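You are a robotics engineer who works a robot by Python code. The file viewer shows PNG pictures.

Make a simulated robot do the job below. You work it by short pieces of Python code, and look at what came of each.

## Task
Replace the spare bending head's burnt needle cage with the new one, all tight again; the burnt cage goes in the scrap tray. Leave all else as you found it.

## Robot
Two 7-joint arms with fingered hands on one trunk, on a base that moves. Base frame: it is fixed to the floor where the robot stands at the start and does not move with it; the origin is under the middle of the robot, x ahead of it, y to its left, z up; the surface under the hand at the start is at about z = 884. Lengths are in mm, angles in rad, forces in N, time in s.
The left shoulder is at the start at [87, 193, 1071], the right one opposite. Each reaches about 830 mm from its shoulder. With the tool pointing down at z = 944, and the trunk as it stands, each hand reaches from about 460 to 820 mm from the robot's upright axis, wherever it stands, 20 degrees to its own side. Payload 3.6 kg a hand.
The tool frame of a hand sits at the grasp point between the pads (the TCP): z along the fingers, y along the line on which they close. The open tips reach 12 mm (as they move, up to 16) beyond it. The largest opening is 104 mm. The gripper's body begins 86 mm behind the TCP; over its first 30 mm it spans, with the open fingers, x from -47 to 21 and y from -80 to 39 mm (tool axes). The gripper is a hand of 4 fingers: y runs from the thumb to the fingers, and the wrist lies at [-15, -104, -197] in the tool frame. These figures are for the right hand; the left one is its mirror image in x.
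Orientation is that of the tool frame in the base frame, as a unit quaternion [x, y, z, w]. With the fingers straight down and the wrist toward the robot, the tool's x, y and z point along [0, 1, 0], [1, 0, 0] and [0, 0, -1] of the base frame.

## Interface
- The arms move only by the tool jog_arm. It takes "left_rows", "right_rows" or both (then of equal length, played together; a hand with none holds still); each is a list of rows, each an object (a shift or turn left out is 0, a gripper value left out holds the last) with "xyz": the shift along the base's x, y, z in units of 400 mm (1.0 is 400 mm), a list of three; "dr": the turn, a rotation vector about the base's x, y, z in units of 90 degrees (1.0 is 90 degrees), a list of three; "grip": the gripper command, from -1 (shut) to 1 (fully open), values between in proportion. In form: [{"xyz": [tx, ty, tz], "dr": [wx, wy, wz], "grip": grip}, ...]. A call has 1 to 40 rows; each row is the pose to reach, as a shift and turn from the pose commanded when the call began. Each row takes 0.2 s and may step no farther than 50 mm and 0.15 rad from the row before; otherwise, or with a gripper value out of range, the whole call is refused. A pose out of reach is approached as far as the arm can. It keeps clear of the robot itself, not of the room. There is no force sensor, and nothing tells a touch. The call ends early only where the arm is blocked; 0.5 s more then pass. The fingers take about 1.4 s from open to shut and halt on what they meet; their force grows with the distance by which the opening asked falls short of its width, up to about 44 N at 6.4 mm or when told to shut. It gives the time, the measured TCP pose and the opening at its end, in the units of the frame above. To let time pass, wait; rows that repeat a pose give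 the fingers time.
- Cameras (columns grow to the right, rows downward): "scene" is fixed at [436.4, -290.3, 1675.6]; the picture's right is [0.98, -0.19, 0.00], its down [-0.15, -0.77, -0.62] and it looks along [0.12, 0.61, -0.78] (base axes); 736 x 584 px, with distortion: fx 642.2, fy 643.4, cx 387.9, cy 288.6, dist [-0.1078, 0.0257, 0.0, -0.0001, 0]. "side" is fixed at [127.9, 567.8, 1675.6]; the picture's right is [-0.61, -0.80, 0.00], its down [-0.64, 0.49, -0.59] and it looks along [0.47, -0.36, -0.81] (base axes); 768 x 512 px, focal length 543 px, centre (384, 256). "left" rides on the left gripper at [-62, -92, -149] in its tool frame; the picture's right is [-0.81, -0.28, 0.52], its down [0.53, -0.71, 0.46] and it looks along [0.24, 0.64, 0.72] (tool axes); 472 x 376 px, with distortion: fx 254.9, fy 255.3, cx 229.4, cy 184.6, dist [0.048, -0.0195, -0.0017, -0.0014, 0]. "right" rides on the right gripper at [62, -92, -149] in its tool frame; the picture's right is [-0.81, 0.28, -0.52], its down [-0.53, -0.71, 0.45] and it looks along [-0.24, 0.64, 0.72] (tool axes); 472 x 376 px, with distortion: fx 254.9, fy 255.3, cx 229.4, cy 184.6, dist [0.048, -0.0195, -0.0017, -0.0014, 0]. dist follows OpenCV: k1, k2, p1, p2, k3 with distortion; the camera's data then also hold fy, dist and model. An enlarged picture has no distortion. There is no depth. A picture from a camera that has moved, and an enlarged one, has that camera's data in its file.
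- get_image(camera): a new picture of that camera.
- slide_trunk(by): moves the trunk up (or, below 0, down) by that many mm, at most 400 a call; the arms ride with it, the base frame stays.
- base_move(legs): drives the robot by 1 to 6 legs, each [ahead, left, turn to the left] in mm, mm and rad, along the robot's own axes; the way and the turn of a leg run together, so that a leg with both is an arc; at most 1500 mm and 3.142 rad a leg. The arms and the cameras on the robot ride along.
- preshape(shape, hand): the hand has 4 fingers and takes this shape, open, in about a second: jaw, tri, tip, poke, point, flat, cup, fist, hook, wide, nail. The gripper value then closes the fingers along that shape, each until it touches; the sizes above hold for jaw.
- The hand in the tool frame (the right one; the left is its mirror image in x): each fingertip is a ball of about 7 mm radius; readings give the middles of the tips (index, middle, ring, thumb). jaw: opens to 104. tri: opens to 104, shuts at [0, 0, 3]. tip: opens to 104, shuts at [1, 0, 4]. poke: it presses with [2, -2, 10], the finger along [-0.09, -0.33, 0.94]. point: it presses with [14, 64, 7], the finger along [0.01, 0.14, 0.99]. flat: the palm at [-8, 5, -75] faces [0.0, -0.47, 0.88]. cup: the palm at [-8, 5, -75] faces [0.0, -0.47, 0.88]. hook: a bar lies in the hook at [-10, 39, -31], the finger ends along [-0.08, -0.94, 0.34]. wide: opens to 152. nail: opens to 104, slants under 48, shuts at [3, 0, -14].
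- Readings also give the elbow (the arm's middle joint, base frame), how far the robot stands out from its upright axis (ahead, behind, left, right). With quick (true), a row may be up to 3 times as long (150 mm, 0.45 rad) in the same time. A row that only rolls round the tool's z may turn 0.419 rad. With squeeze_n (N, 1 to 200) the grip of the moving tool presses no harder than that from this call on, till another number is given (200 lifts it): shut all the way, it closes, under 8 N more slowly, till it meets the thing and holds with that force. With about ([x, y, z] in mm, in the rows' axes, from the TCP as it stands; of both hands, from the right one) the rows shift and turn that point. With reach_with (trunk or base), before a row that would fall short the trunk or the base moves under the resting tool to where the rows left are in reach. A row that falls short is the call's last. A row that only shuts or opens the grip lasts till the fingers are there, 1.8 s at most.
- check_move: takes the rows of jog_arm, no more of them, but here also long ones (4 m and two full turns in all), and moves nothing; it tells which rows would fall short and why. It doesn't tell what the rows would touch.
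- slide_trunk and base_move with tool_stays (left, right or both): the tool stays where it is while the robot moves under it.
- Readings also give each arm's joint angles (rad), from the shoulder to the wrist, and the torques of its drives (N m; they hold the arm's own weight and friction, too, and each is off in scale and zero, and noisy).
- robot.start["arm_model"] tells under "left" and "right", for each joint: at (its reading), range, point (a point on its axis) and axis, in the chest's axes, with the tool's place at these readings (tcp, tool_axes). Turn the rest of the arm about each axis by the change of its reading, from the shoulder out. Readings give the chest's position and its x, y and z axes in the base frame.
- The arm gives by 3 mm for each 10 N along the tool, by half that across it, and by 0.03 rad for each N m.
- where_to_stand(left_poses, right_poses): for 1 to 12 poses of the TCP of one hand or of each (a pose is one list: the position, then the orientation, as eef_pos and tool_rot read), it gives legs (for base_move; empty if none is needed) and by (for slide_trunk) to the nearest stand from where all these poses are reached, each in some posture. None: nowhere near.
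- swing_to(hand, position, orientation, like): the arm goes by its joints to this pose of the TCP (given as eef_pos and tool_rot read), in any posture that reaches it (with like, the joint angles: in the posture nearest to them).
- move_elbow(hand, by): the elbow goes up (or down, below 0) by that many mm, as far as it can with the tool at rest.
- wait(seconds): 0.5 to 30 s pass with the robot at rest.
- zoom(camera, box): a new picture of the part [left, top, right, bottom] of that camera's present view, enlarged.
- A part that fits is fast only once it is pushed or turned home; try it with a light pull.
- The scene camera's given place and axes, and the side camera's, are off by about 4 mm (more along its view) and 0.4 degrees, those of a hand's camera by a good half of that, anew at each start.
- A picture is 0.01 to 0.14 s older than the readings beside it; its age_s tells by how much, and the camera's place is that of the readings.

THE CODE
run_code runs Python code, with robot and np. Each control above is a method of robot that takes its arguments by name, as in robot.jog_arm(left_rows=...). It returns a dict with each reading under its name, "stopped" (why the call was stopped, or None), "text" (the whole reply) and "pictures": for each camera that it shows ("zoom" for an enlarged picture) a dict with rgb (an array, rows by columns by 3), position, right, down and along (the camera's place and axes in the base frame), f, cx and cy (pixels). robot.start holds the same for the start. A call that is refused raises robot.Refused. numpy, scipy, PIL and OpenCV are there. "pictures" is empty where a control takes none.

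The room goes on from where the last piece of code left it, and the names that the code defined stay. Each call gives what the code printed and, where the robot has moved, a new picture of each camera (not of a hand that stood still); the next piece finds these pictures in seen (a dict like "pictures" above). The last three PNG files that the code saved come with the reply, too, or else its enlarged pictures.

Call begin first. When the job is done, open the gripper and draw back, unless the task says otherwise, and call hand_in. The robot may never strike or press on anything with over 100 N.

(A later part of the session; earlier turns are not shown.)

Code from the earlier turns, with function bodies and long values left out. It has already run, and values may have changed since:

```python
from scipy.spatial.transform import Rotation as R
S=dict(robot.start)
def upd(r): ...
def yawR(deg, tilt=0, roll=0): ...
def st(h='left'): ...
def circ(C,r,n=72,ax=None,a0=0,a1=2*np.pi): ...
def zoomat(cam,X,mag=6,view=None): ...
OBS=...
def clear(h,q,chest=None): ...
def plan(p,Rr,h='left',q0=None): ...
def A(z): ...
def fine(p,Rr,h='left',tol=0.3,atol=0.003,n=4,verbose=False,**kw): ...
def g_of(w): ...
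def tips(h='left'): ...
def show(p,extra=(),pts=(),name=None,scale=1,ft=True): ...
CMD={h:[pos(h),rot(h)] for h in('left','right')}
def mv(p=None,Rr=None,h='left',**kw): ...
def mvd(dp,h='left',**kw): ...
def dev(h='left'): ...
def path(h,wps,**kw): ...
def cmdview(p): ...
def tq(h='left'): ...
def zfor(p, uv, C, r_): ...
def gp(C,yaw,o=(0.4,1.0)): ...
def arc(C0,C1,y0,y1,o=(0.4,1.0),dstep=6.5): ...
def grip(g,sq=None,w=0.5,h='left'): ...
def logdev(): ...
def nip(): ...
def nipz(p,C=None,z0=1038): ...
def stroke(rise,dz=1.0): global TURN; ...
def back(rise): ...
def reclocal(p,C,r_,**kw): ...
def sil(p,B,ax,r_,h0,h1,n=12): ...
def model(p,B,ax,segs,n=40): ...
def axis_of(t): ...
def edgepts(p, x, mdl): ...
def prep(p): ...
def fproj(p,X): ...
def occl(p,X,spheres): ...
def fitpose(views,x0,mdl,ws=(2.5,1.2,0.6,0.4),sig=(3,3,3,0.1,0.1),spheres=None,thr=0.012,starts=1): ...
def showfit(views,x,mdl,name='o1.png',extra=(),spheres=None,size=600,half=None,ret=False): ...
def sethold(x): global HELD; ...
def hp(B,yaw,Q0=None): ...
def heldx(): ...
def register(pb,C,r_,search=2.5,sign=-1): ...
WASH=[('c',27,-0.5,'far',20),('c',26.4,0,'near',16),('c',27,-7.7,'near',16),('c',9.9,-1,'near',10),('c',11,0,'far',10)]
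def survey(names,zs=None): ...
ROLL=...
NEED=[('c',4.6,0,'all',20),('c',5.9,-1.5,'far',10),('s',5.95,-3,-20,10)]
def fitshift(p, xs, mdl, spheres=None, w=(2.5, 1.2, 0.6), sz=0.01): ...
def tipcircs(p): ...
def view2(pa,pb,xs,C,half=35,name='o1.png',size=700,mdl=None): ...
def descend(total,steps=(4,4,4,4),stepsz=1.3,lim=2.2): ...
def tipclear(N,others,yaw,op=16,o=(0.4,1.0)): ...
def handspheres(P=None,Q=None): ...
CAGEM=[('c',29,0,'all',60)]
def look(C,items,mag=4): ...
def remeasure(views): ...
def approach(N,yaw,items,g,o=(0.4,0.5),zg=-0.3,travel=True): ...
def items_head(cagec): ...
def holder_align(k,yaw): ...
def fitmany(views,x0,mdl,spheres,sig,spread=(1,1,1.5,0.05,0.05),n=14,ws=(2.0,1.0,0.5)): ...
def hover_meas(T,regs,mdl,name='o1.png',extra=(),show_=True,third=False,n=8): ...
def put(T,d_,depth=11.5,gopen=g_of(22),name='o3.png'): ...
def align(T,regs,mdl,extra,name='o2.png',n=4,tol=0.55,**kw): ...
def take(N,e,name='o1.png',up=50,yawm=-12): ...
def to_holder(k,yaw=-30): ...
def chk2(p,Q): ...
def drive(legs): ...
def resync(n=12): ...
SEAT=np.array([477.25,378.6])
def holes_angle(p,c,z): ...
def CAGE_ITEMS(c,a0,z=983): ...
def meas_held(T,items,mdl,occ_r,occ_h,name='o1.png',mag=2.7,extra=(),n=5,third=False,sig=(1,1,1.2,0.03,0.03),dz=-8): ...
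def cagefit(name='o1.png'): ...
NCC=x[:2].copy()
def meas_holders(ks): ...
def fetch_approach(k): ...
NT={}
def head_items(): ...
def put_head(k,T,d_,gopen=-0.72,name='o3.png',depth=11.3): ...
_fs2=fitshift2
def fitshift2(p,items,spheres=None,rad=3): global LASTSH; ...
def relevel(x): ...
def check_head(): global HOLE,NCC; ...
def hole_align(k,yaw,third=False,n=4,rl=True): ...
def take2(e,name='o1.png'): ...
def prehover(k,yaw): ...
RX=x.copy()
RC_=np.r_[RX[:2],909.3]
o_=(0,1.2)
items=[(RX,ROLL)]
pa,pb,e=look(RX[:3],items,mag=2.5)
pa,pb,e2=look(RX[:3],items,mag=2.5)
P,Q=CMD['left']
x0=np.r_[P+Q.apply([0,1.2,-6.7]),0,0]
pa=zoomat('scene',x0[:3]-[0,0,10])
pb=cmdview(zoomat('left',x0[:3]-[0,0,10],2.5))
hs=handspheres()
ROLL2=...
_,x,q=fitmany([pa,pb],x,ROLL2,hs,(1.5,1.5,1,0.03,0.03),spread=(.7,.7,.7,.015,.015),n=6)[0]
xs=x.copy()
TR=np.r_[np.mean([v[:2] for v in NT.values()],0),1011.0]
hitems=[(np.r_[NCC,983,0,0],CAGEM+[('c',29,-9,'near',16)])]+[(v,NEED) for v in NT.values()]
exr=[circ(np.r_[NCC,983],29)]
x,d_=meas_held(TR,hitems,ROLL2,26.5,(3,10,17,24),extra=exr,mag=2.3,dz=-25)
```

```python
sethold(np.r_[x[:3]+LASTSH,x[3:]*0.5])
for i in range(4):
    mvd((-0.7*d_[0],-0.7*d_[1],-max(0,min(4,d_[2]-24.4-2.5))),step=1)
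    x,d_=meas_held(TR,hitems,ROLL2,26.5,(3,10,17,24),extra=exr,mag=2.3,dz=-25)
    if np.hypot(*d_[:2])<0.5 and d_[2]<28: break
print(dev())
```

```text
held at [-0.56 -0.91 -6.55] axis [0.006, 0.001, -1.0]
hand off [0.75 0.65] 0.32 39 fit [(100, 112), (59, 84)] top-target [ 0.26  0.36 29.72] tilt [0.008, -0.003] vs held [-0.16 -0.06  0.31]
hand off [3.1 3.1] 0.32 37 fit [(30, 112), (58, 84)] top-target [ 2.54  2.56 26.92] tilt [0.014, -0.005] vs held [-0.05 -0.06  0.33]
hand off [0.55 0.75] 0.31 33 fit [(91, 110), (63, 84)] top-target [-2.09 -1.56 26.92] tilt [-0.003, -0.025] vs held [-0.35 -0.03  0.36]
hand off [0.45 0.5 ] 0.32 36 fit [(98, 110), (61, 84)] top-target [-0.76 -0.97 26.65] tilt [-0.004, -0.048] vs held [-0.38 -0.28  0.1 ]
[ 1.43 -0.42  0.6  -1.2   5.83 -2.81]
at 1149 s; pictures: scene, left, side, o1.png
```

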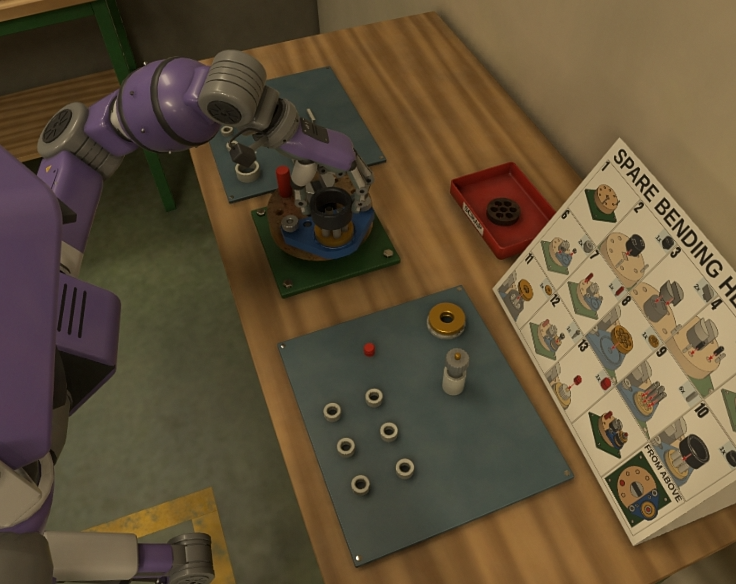

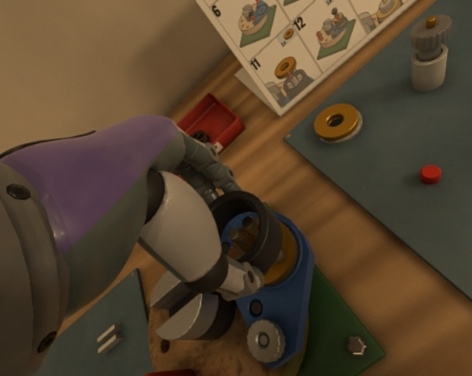

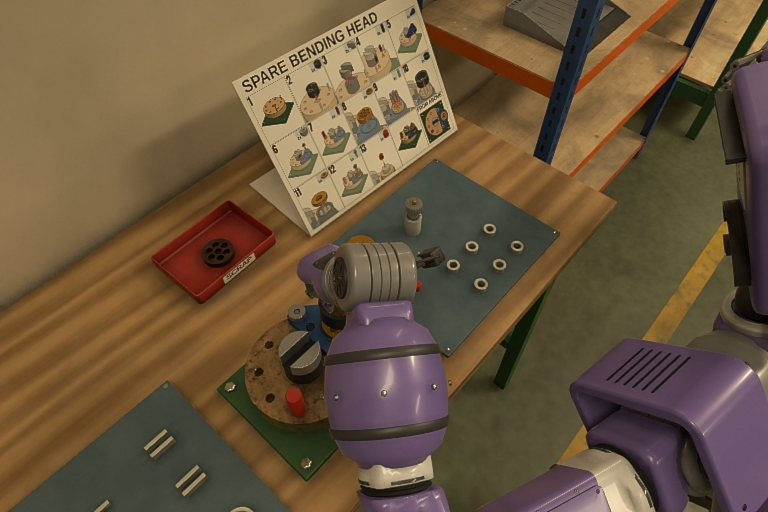

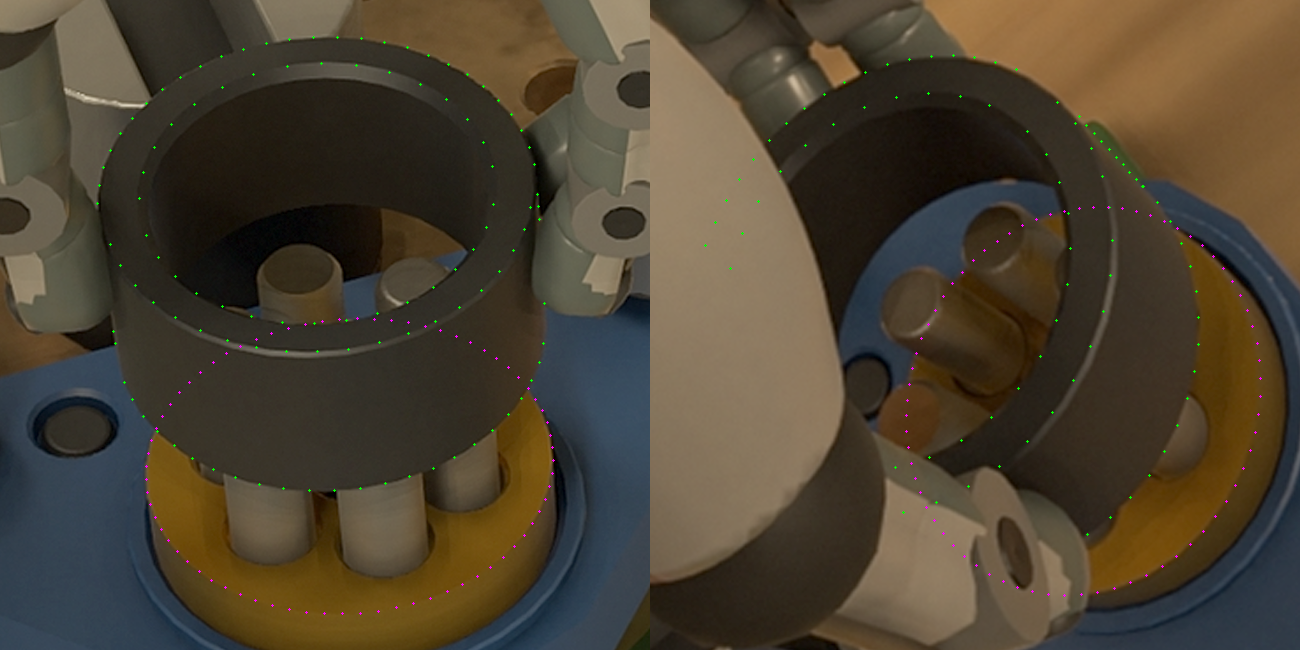

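```python
upd(robot.wait(seconds=2))
sethold(np.r_[x[:3]+LASTSH,x[3:]])
x,d_=meas_held(TR,hitems,ROLL2,26.5,(3,10,17,24),extra=exr,mag=2.3,dz=-25,name='o2.png')
print(tips(),dev())
pa=zoomat('scene',A(1005)); pb=cmdview(zoomat('left',A(1005),3)); ps=zoomat('side',A(1005))
pb['position']=pb['position']-LASTSH;  pb['pose_left']=(pb['pose_left'][0]-LASTSH,pb['pose_left'][1])
view2(pa,pb,list(NT.values()),A(1005),half=42,size=800,name='o1.png')
```

```text
held at [-0.84 -1.28 -6.65] axis [-0.041, -0.006, -0.999]
hand off [0.45 0.55] 0.31 36 fit [(100, 108), (59, 80)] top-target [-0.45 -1.1  26.83] tilt [-0.004, -0.036] vs held [ 0.31 -0.18  0.18]
[[ -9.4  33.3   3.3]
 [  9.1  33.1   2.7]
 [ 25.2  -3.9 -65.9]
 [ -1.7 -34.7   3.2]] [ 1.33 -0.42  0.7  -1.2   3.   -2.82]
at 1151 s; pictures: scene, side, o2.png, o1.png
```

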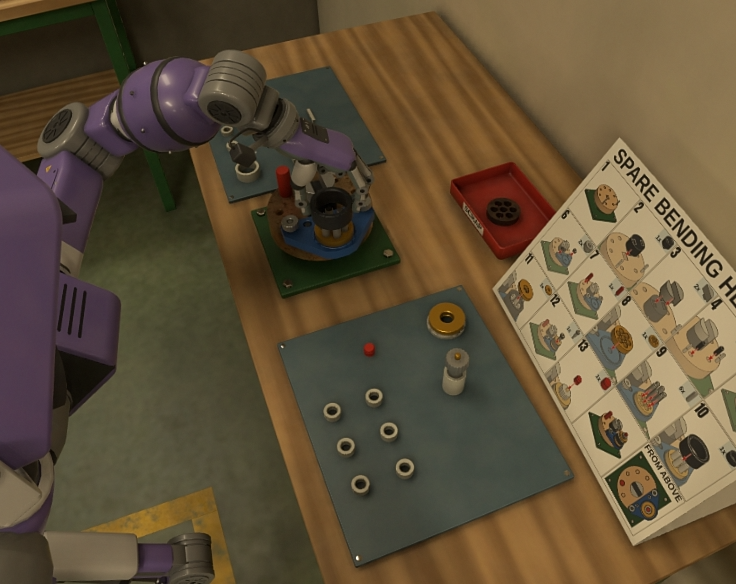

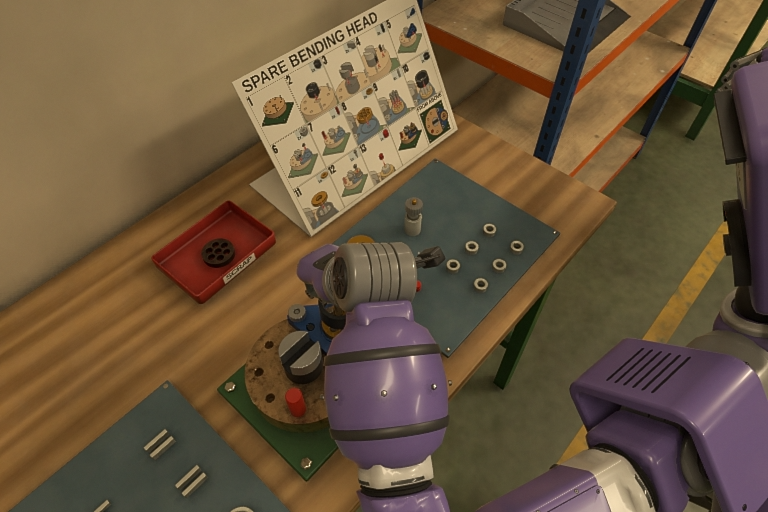

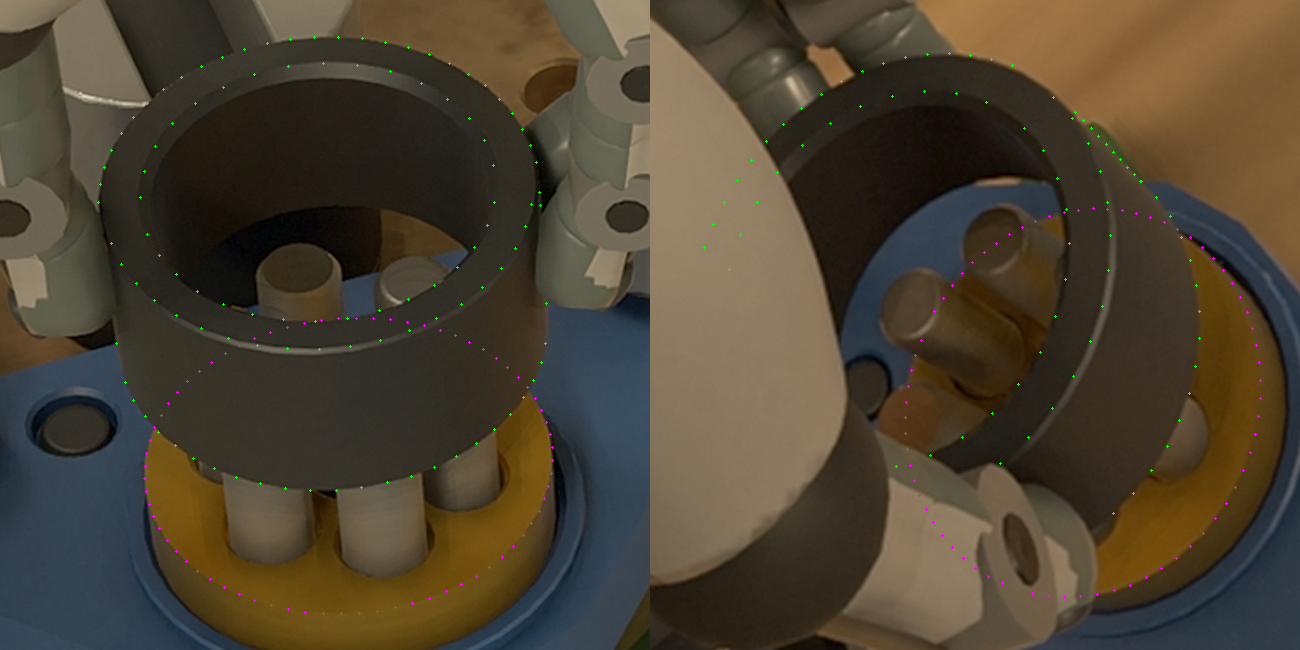

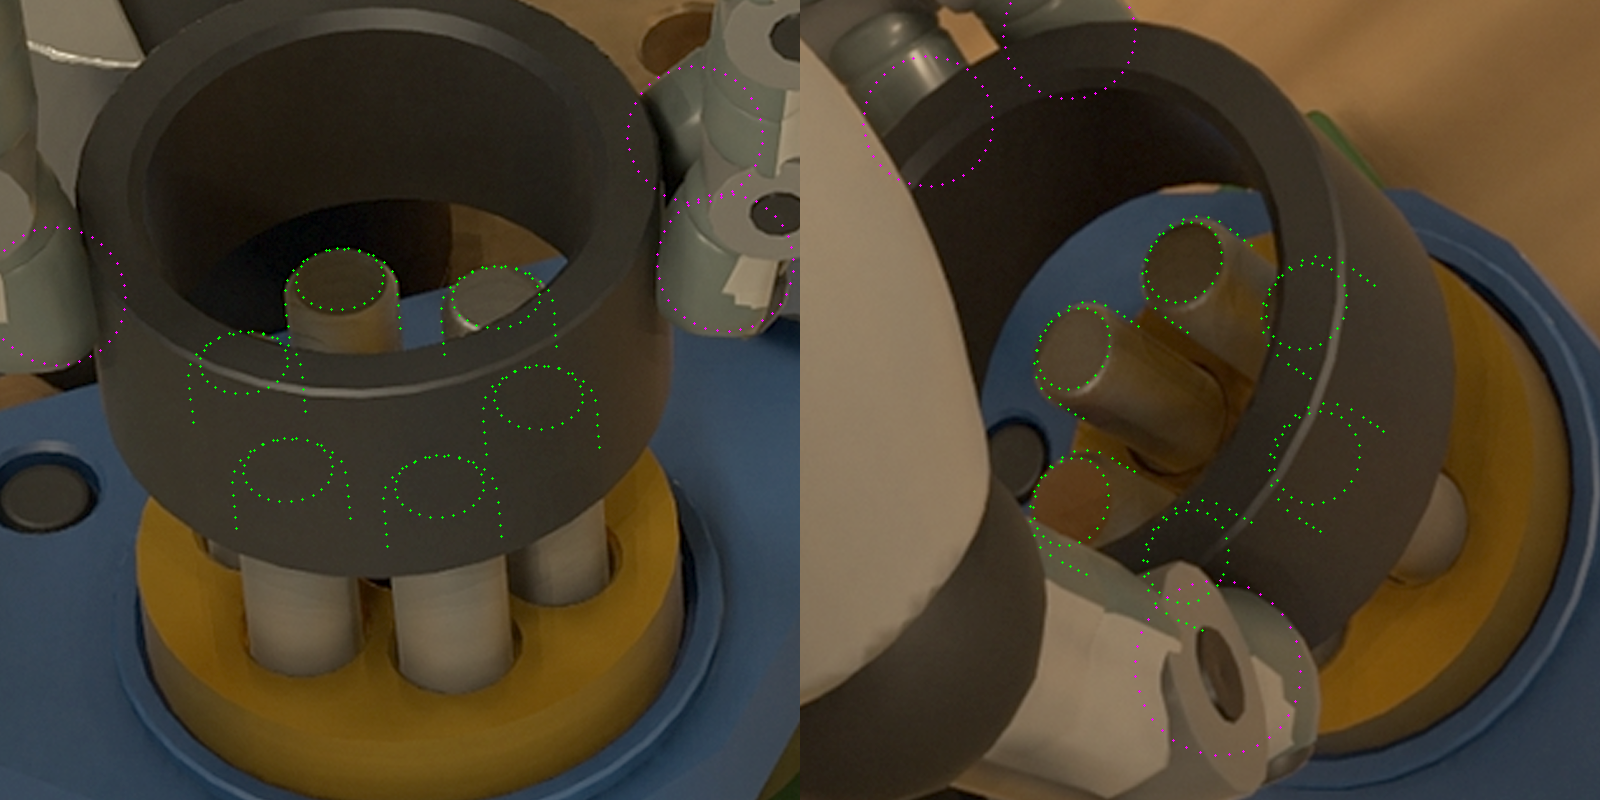

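```python
def relevel2(x,h):
    sethold(np.r_[x[:3]+LASTSH,x[3:]])
    a=axis_of(x[3:5]); Rr=R.from_rotvec(np.cross(a,[0,0,1.])); P,Q=CMD['left']; bot=x[:3]+LASTSH-h*a
    mv(bot+Rr.apply(P-bot),Rr*Q,step=1,astep=0.015)
relevel2(x,28)
x,d_=meas_held(TR,hitems,ROLL2,26.5,(3,10,17,24),extra=exr,mag=2.3,dz=-25,name='o2.png')
print('bottom',d_[:2]-28*x[3:],tips()[[0,1,3]].ravel(),dev())
```

```text
held at [-1.02 -0.98 -6.83] axis [-0.029, -0.007, -1.0]
hand off [3.1 3. ] 0.34 34 fit [(32, 109), (58, 84)] top-target [ 2.53  2.53 26.42] tilt [0.004, -0.004] vs held [ 0.21  0.17 -0.42]
bottom [2.43 2.65] [-10.5  32.8   4.2   9.1  33.1   2.7  -0.2 -36.    3.4] [ 1.24 -0.48  0.12  3.8   4.34 -2.84]
at 1153 s; pictures: scene, side, o2.png
```

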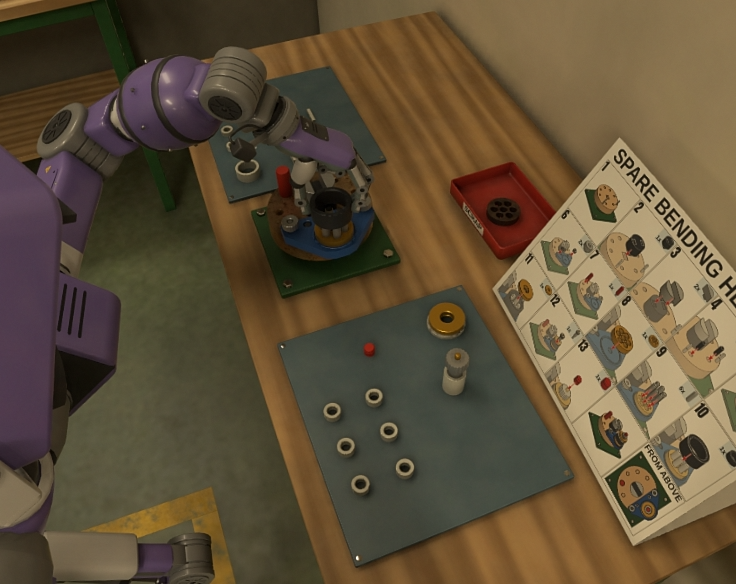

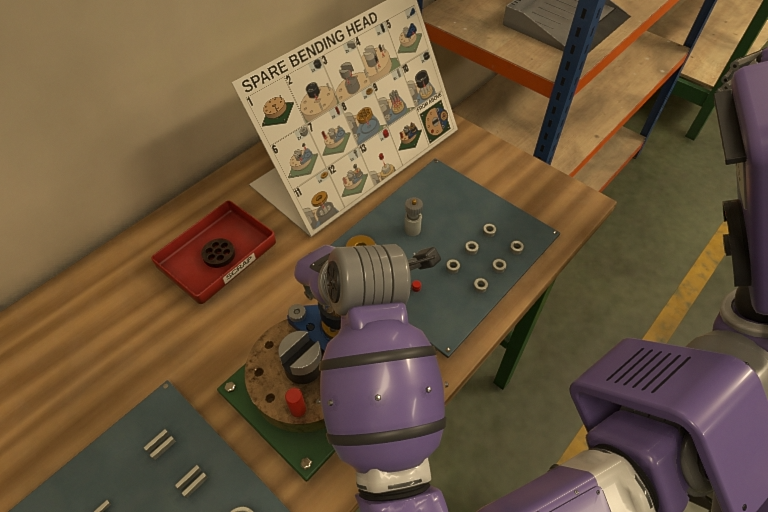

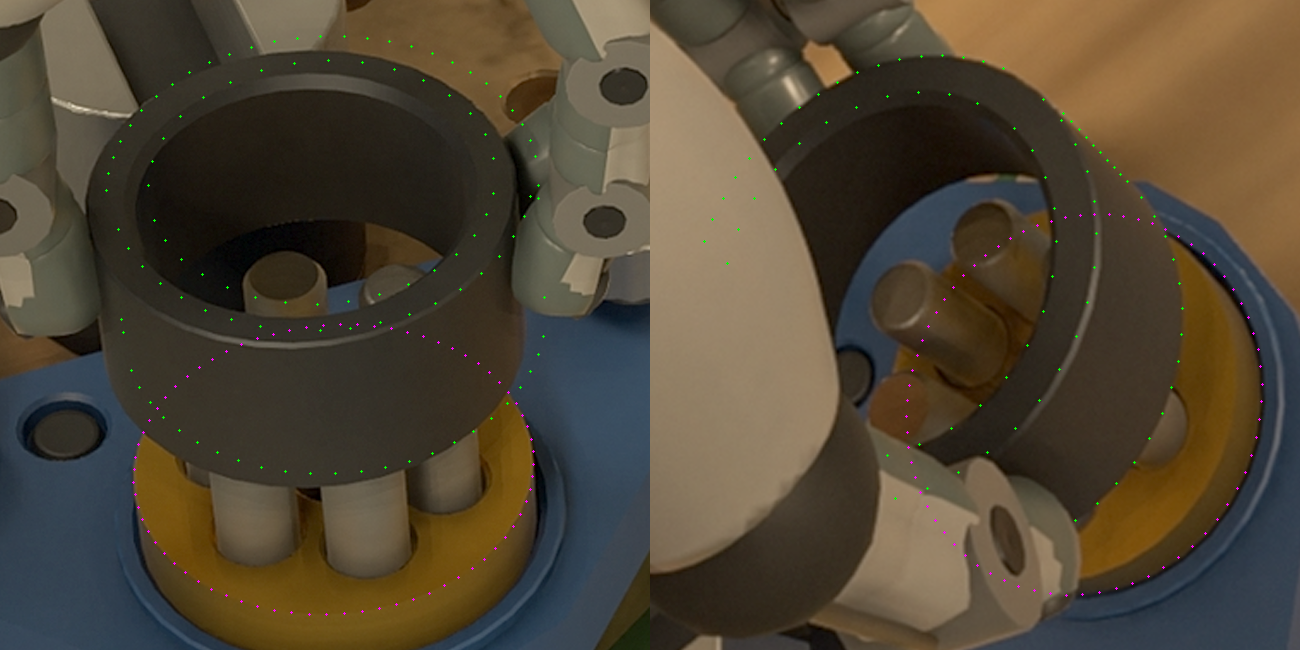

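```python
FSRAD=1.6
def fitshift2(p,items,spheres=None,rad=None):
    global LASTSH
    r=_fs2(p,items,spheres,FSRAD if rad is None else rad); LASTSH=r[0]; return r
x,d_=meas_held(TR,hitems,ROLL2,26.5,(3,10,17,24),extra=exr,mag=2.3,dz=-25,name='o2.png')
print('bottom',d_[:2]-28*x[3:],tips()[[0,1,3]].ravel(),dev())
```

```text
hand off [0.15 0.65] 0.31 34 fit [(101, 109), (59, 83)] top-target [-0.7   0.12 26.72] tilt [-0.0, 0.004] vs held [-0.07  0.1  -0.12]
bottom [-0.69  0.02] [-10.5  32.8   4.2   9.1  33.1   2.7  -0.2 -36.    3.4] [ 1.24 -0.58  0.12  3.8   4.34 -2.84]
at 1153 s; pictures: scene, side, o2.png
```

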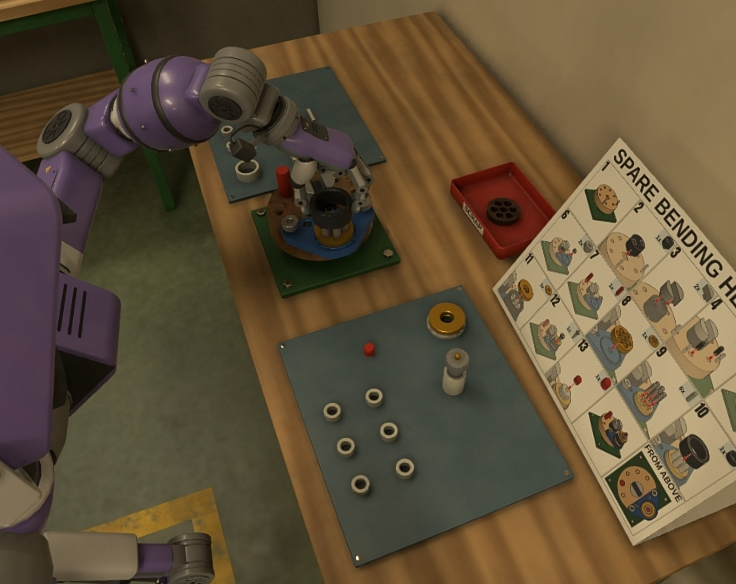

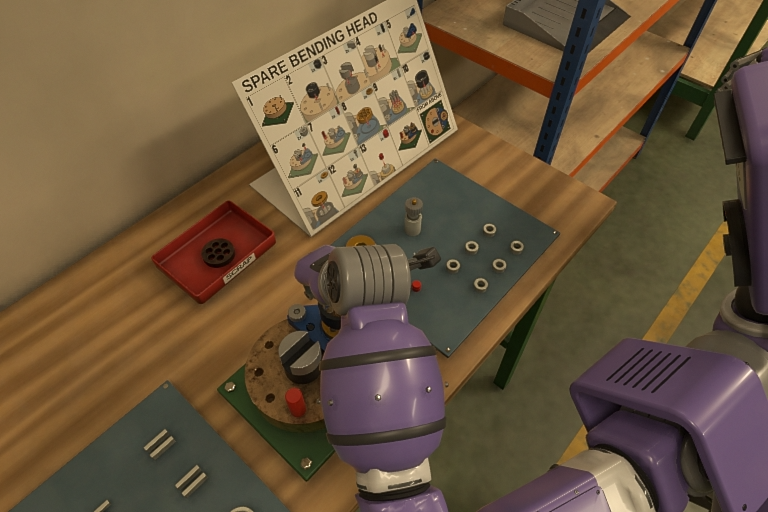

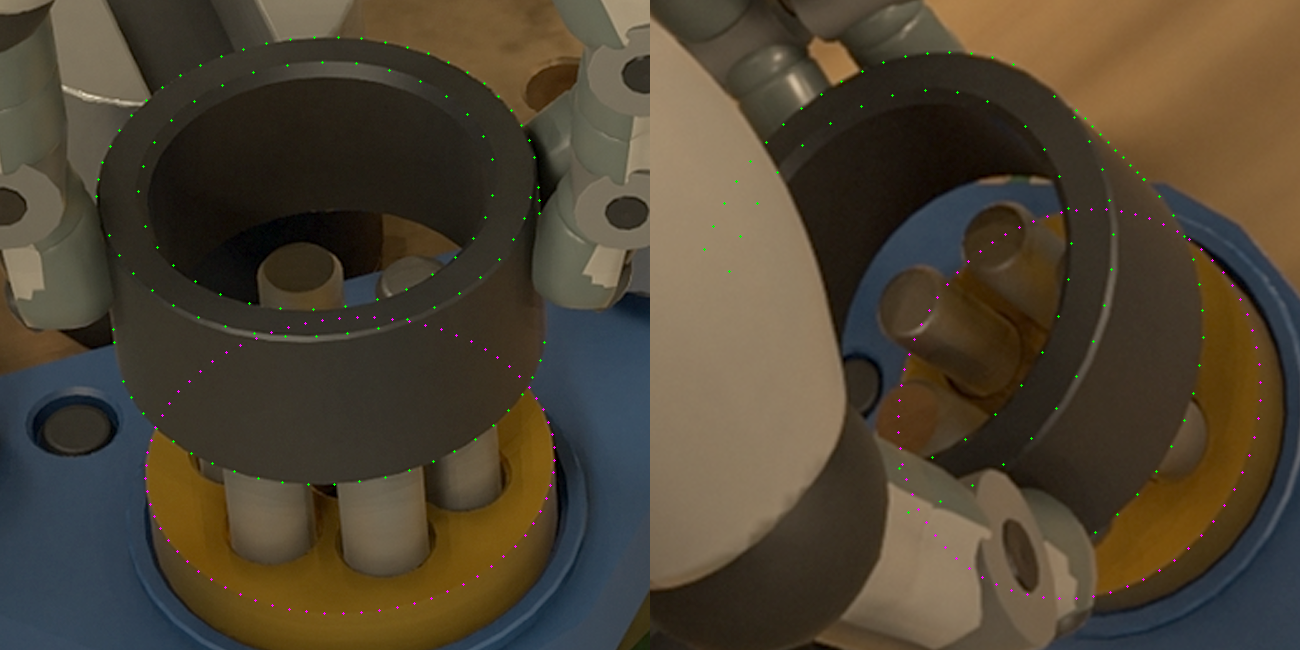

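```python
sethold(np.r_[x[:3]+LASTSH,x[3:]])
mvd((0.45,0,-1),step=1)
ok=descend(9,steps=(3,3,3),stepsz=1.0,lim=2.0); print(ok)
x,d_=meas_held(TR,hitems,ROLL2,26.5,(3,10,17,24),extra=exr,mag=2.3,dz=-20,name='o2.png')
print('bottom',d_[:2]-28*x[3:],tips()[[0,1,3]].ravel(),dev())
```

```text
held at [-0.91 -1.05 -6.72] axis [-0.026, -0.007, -1.0]
  down 3 [ 1.39 -0.38 -1.28] [-10.5  32.8   4.2   9.1  33.1   2.7  -0.2 -36.    3.4]
  down 6 [ 0.79 -1.18  1.92] [-10.5  32.8   4.2   9.1  33.1   2.7  -0.2 -36.    3.4]
  down 9 [ 0.29 -0.78  1.22] [-10.5  32.8   4.2   9.1  33.1   2.7  -0.2 -36.    3.4]
True
hand off [-0.15  0.9 ] 0.31 30 fit [(100, 109), (60, 84)] top-target [-0.79  0.23 17.45] tilt [0.004, 0.007] vs held [-0.24 -0.13  0.73]
bottom [-0.89  0.03] [-10.5  32.8   4.2   9.1  33.1   2.7  -0.2 -36.    3.4] [ 0.29 -0.68  1.42  3.8   4.34 -2.84]
at 1157 s; pictures: scene, left, side, o2.png
```

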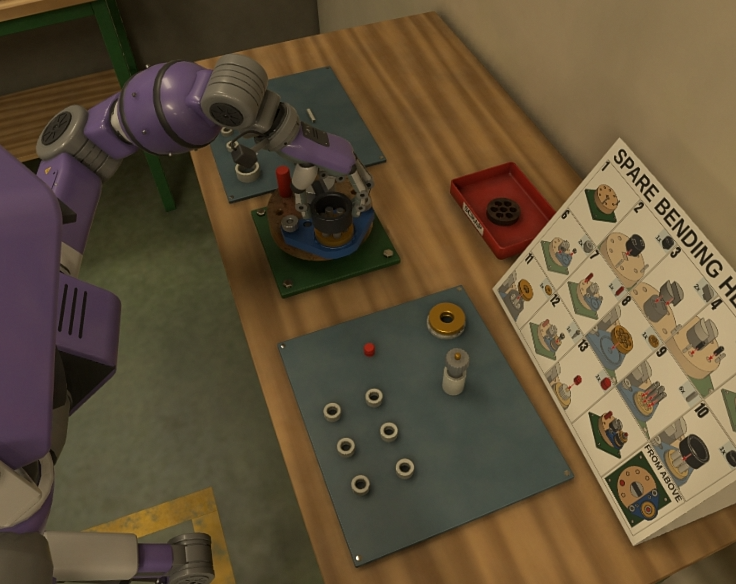

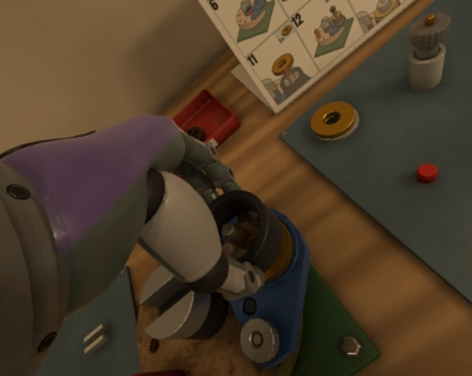

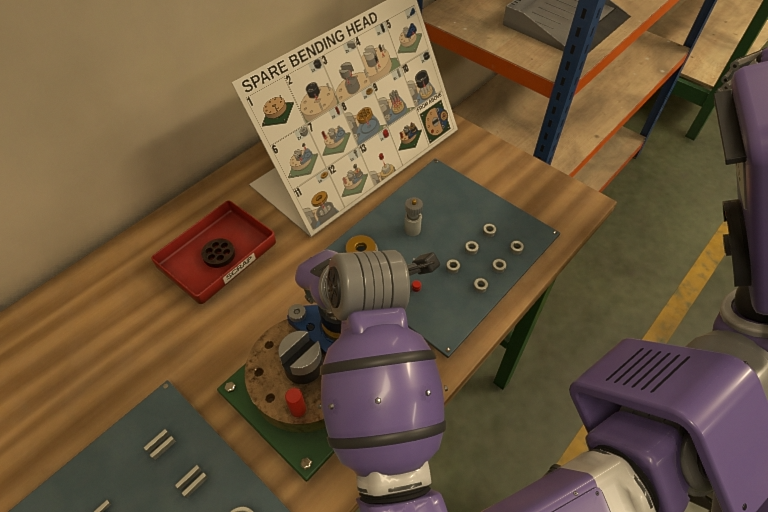

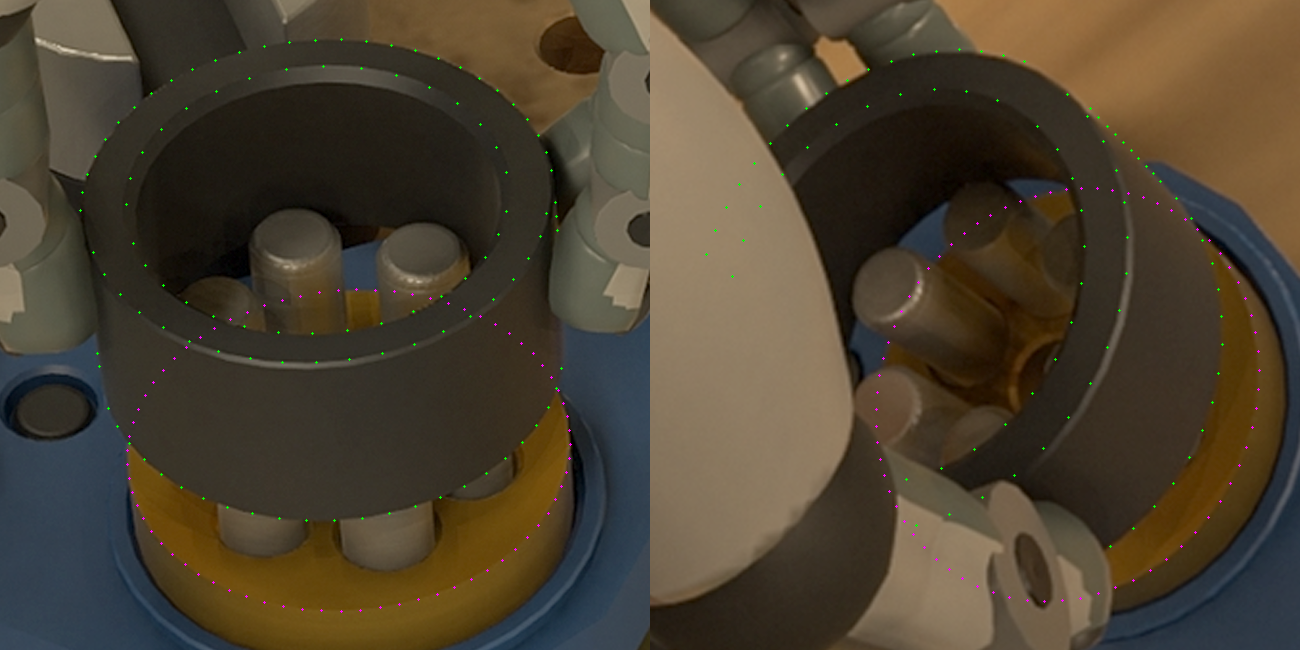

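```python
mvd((0.6,0,-1.5),step=1)
ok=descend(15.4,steps=(4,4,4,3.4),stepsz=1.0,lim=2.6); print(ok)
x,d_=meas_held(TR,hitems,ROLL2,26.5,(3,10,17,24),extra=exr,mag=2.3,dz=-15,name='o2.png')
print('bottom',d_[:2]-28*x[3:],tips()[[0,1,3]].ravel(),dev())
```

```text
down 4 [ 1.19 -1.08  1.02] [-10.5  32.8   4.2   9.1  33.1   2.7  -0.2 -36.    3.4]
  down 8 [-0.11  0.02 -0.58] [-10.5  32.8   4.2   9.1  33.1   2.7  -0.2 -36.    3.4]
  down 12 [1.59 0.42 0.02] [ -9.3  32.7   3.5   9.4  32.4   3.9  -0.1 -35.1   3.1]
  down 15.4 [ 1.39 -0.28  1.32] [ -9.3  32.7   3.5   9.4  32.4   3.9  -0.1 -35.1   3.1]
True
hand off [0.05 0.65] 0.34 156 fit [(92, 108), (62, 81)] top-target [0.5  0.33 0.15] tilt [0.014, -0.006] vs held [0.25 0.22 0.33]
bottom [0.11 0.49] [ -9.3  32.7   3.5   9.4  32.4   3.9  -0.1 -35.1   3.1] [ 1.29 -0.28  1.32  3.8   4.34 -2.84]
at 1162 s; pictures: scene, left, side, o2.png
```

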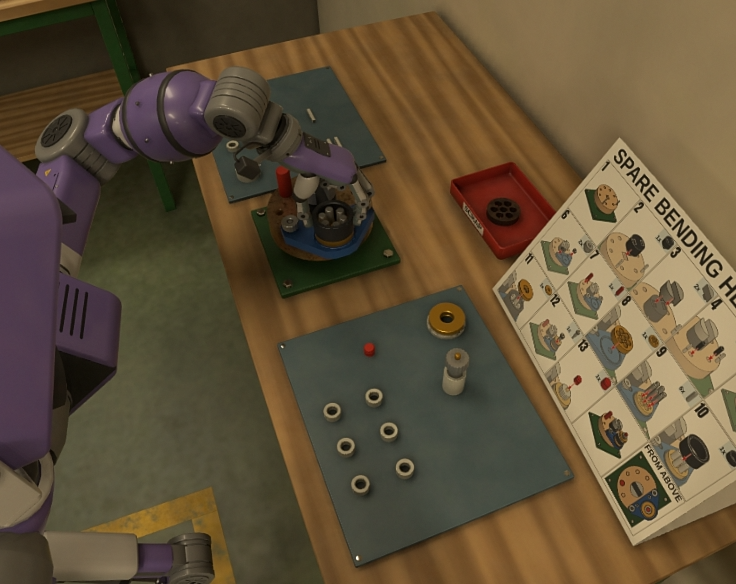

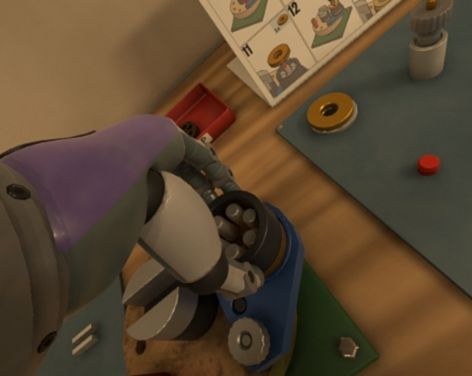

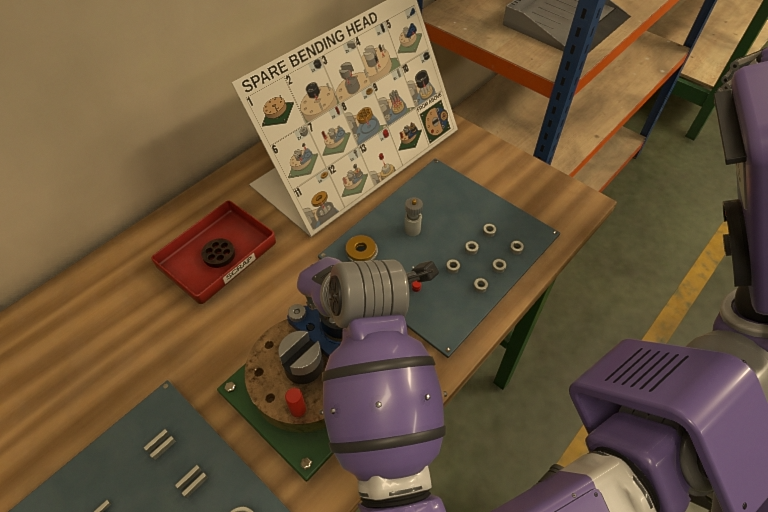

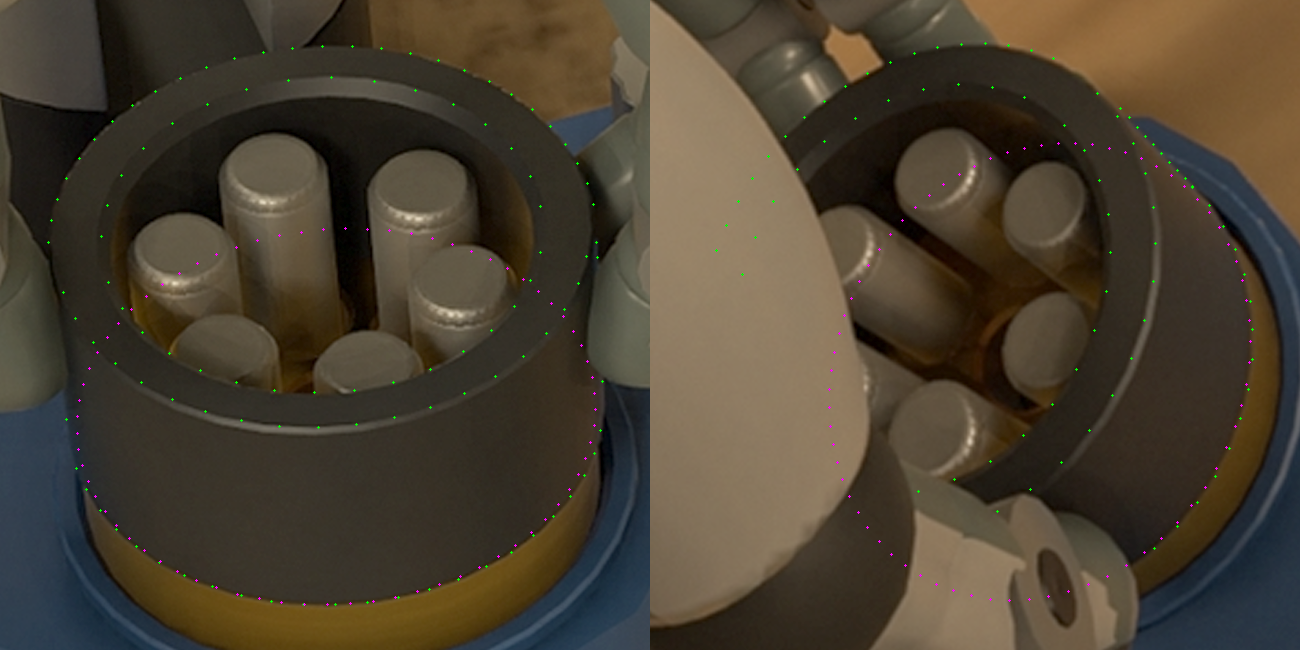

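```python
grip(g_of(76),w=0.6)
mvd((0,0,20),step=4); mvd((0,0,50),step=15)
mv((470,215,1085),yawR(0),step=25); upd(robot.wait(seconds=0.5))
ps=zoomat('side',A(1000)); pws=zoomat('side',np.array([621,243,900.])); pwa=zoomat('scene',np.array([621,243,900.]))
xw,q=fitmany([pwa,pws],np.array([621,243,903,0,0.]),WASH,None,(2,2,1.5,0.05,0.05),n=8)[0][1:]; print('washer',xw,q,np.round(xw[3:],3).tolist())
showfit([pwa,pws],xw,WASH,size=600,name='o2.png')
mv((470,160,1085),yawR(-20),step=25); pa=zoomat('scene',A(1000))
xr,q=fitmany([pa,ps],np.r_[TR,0,0],ROLL2,None,(1,1,1,0.02,0.02),n=4)[0][1:]; print('ring',xr[:3]-np.r_[SEAT,1011],q,np.round(xr[3:],3).tolist())
showfit([pa,ps],xr,ROLL2,size=600,name='o1.png')
```

```text
grip 76.0 [ -7.2  45.4   4.8   7.7  44.4   4.   -0.7 -46.6   2.5] dev [ 1.29 -0.28  1.32  3.8   4.34 -2.84]
washer [621.22 243.35 902.68  -0.     0.  ] [(62, 72), (59, 72)] [-0.003, 0.0]
ring [-0.42  0.56  0.22] [(36, 124), (99, 124)] [-0.011, 0.01]
at 1171 s; pictures: scene, left, side, o2.png, o1.png
```

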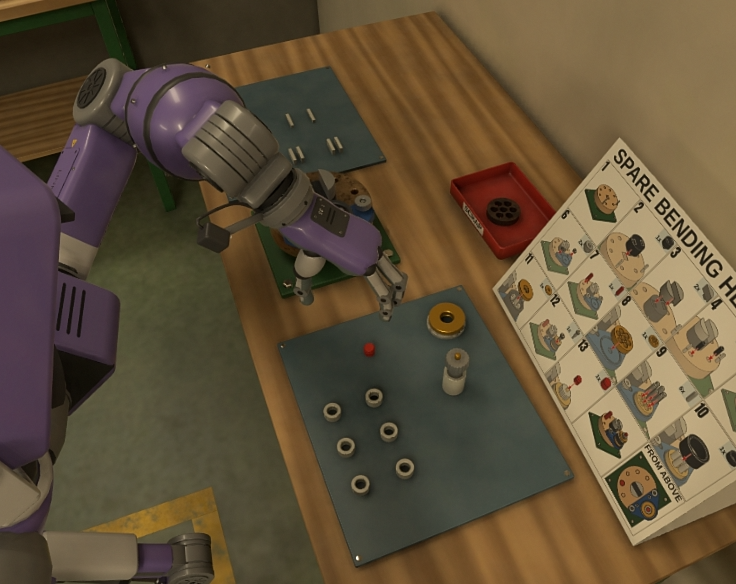

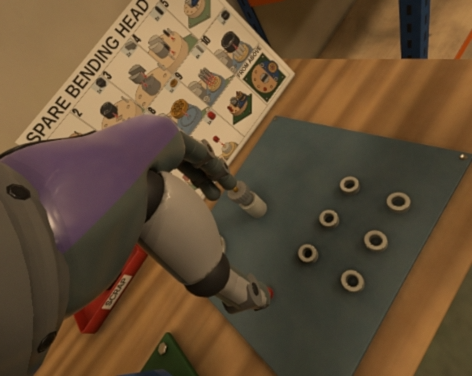

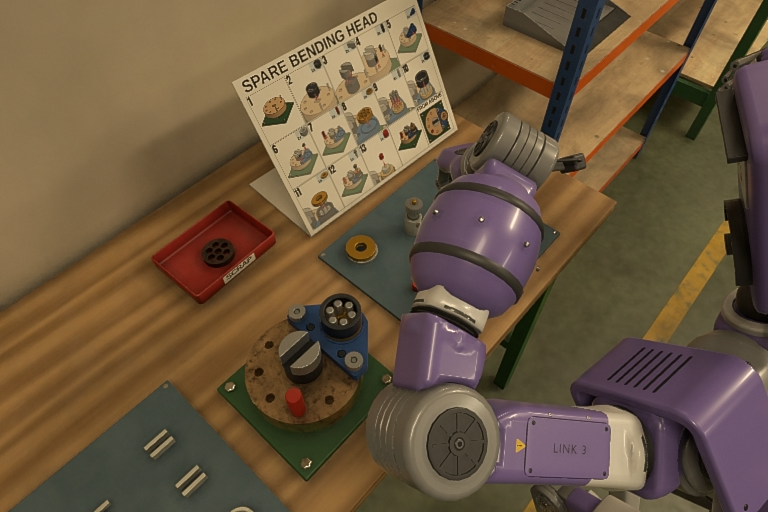

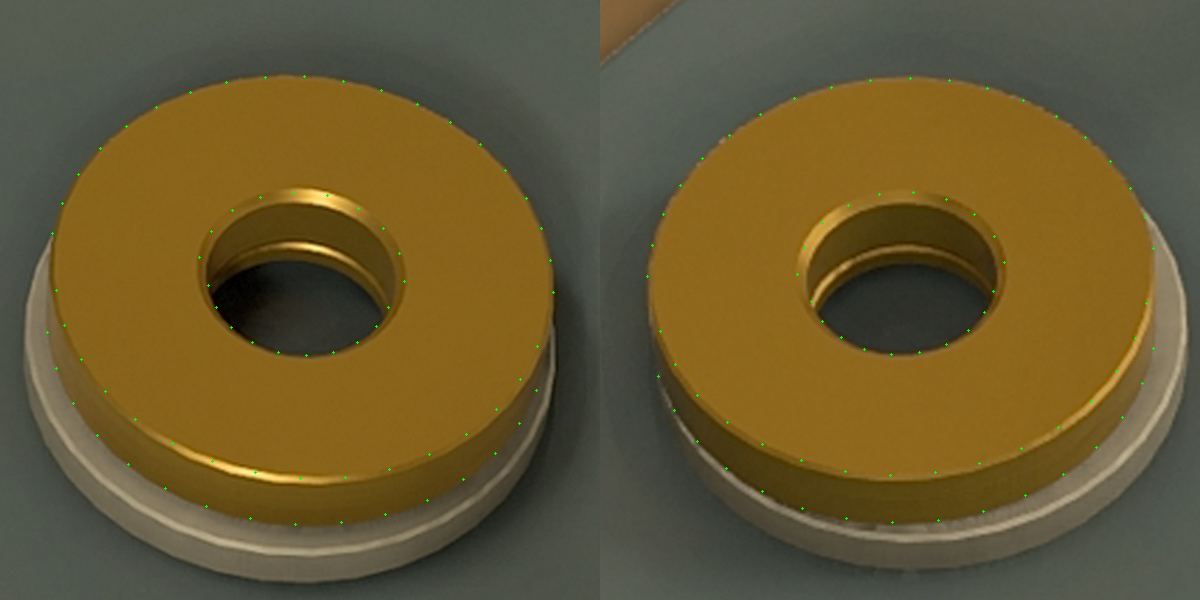

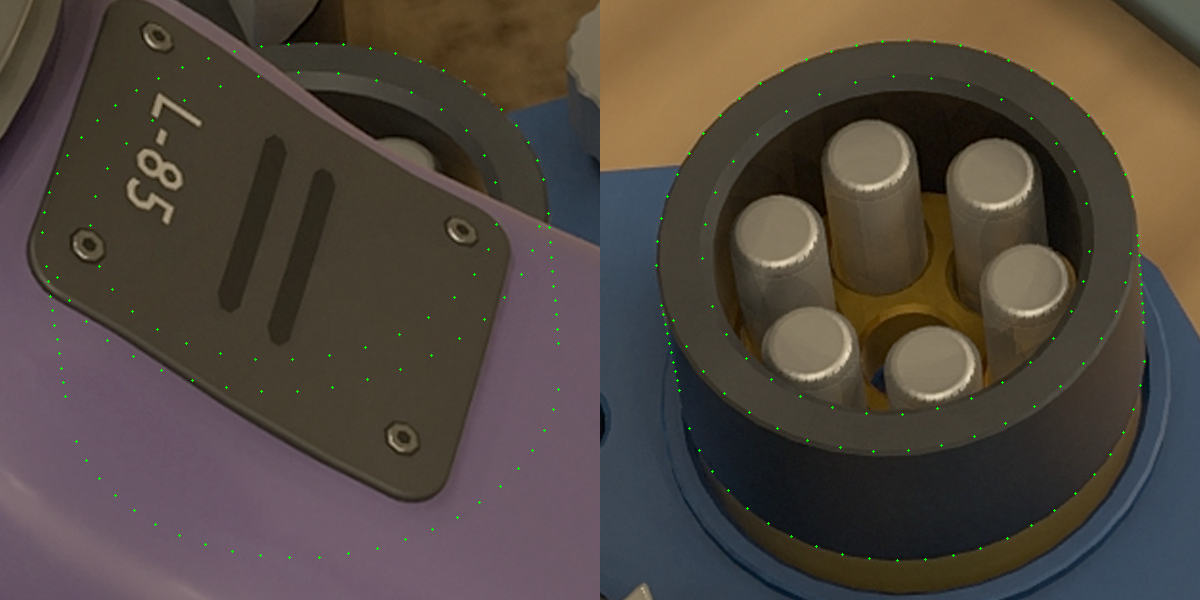

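```python
OBS['roller']=[477,378,31,1012]
for yw in(10,0,-10,-20,-30): print(yw,plan(*gp(np.r_[xw[:2],903.5],yw,(0,1.0))))
st()
```

```text
10 {'err': np.float64(0.0), 'margin': np.float64(0.31), 'clear': (np.float64(45.5), 'roller', 5)}
0 {'err': np.float64(0.0), 'margin': np.float64(0.34), 'clear': (np.float64(39.0), 'roller', 5)}
-10 {'err': np.float64(0.0), 'margin': np.float64(0.36), 'clear': (np.float64(33.8), 'roller', 5)}
-20 {'err': np.float64(0.0), 'margin': np.float64(0.37), 'clear': (np.float64(28.8), 'roller', 6)}
-30 {'err': np.float64(0.0), 'margin': np.float64(0.37), 'clear': (np.float64(25.0), 'roller', 6)}
left t 1171.1 pos [ 469.6  157.8 1086.8] yaw -20.2 zax [-0.001, 0.002, -1.0] w 76.0 q [-0.21  2.14  1.44  2.03  1.75 -1.35  0.72]
at 1171 s; pictures: none, as the robot has not moved
```

```python
print([k_ for k_ in S.keys() if 'left' in k_])
def qnow(): return np.array(S['left_joints'])
grip(g_of(71),8,w=0)
WX=xw.copy(); WC_=np.r_[WX[:2],WX[2]+0.9]; o_=(0,1.0)
path('left',[gp(np.r_[WC_[:2],1070],0,o_)+(25,),gp(WC_+[0,0,70],0,o_)+(20,)]); st()
try: print(clear('left',qnow()))
except Exception as e: print(e)
```

```text
['left_eef_pos', 'left_tool_rot', 'left_width', 'left_shape', 'left_fingertips', 'left_joint angles', 'left_joint torques', 'left_elbow', 'trunk travel left (down, up)', "left joints allow a turn about the tool's z of", 'left hand out of reach, approached as far as the arm can']
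grip 71.2 [ -8.5  43.8   4.6   9.1  41.9   3.4   0.1 -41.5   2.8] dev [-0.3  -1.8   1.6   0.49  2.78 -1.92]
left t 1174.5 pos [619.9 243.1 975.1] yaw -0.5 zax [-0.001, -0.001, -1.0] w 70.5 q [-0.49  2.22  1.25  1.66  1.42 -1.12  0.79]
'left_joints'
at 1175 s; pictures: scene, left, side
```

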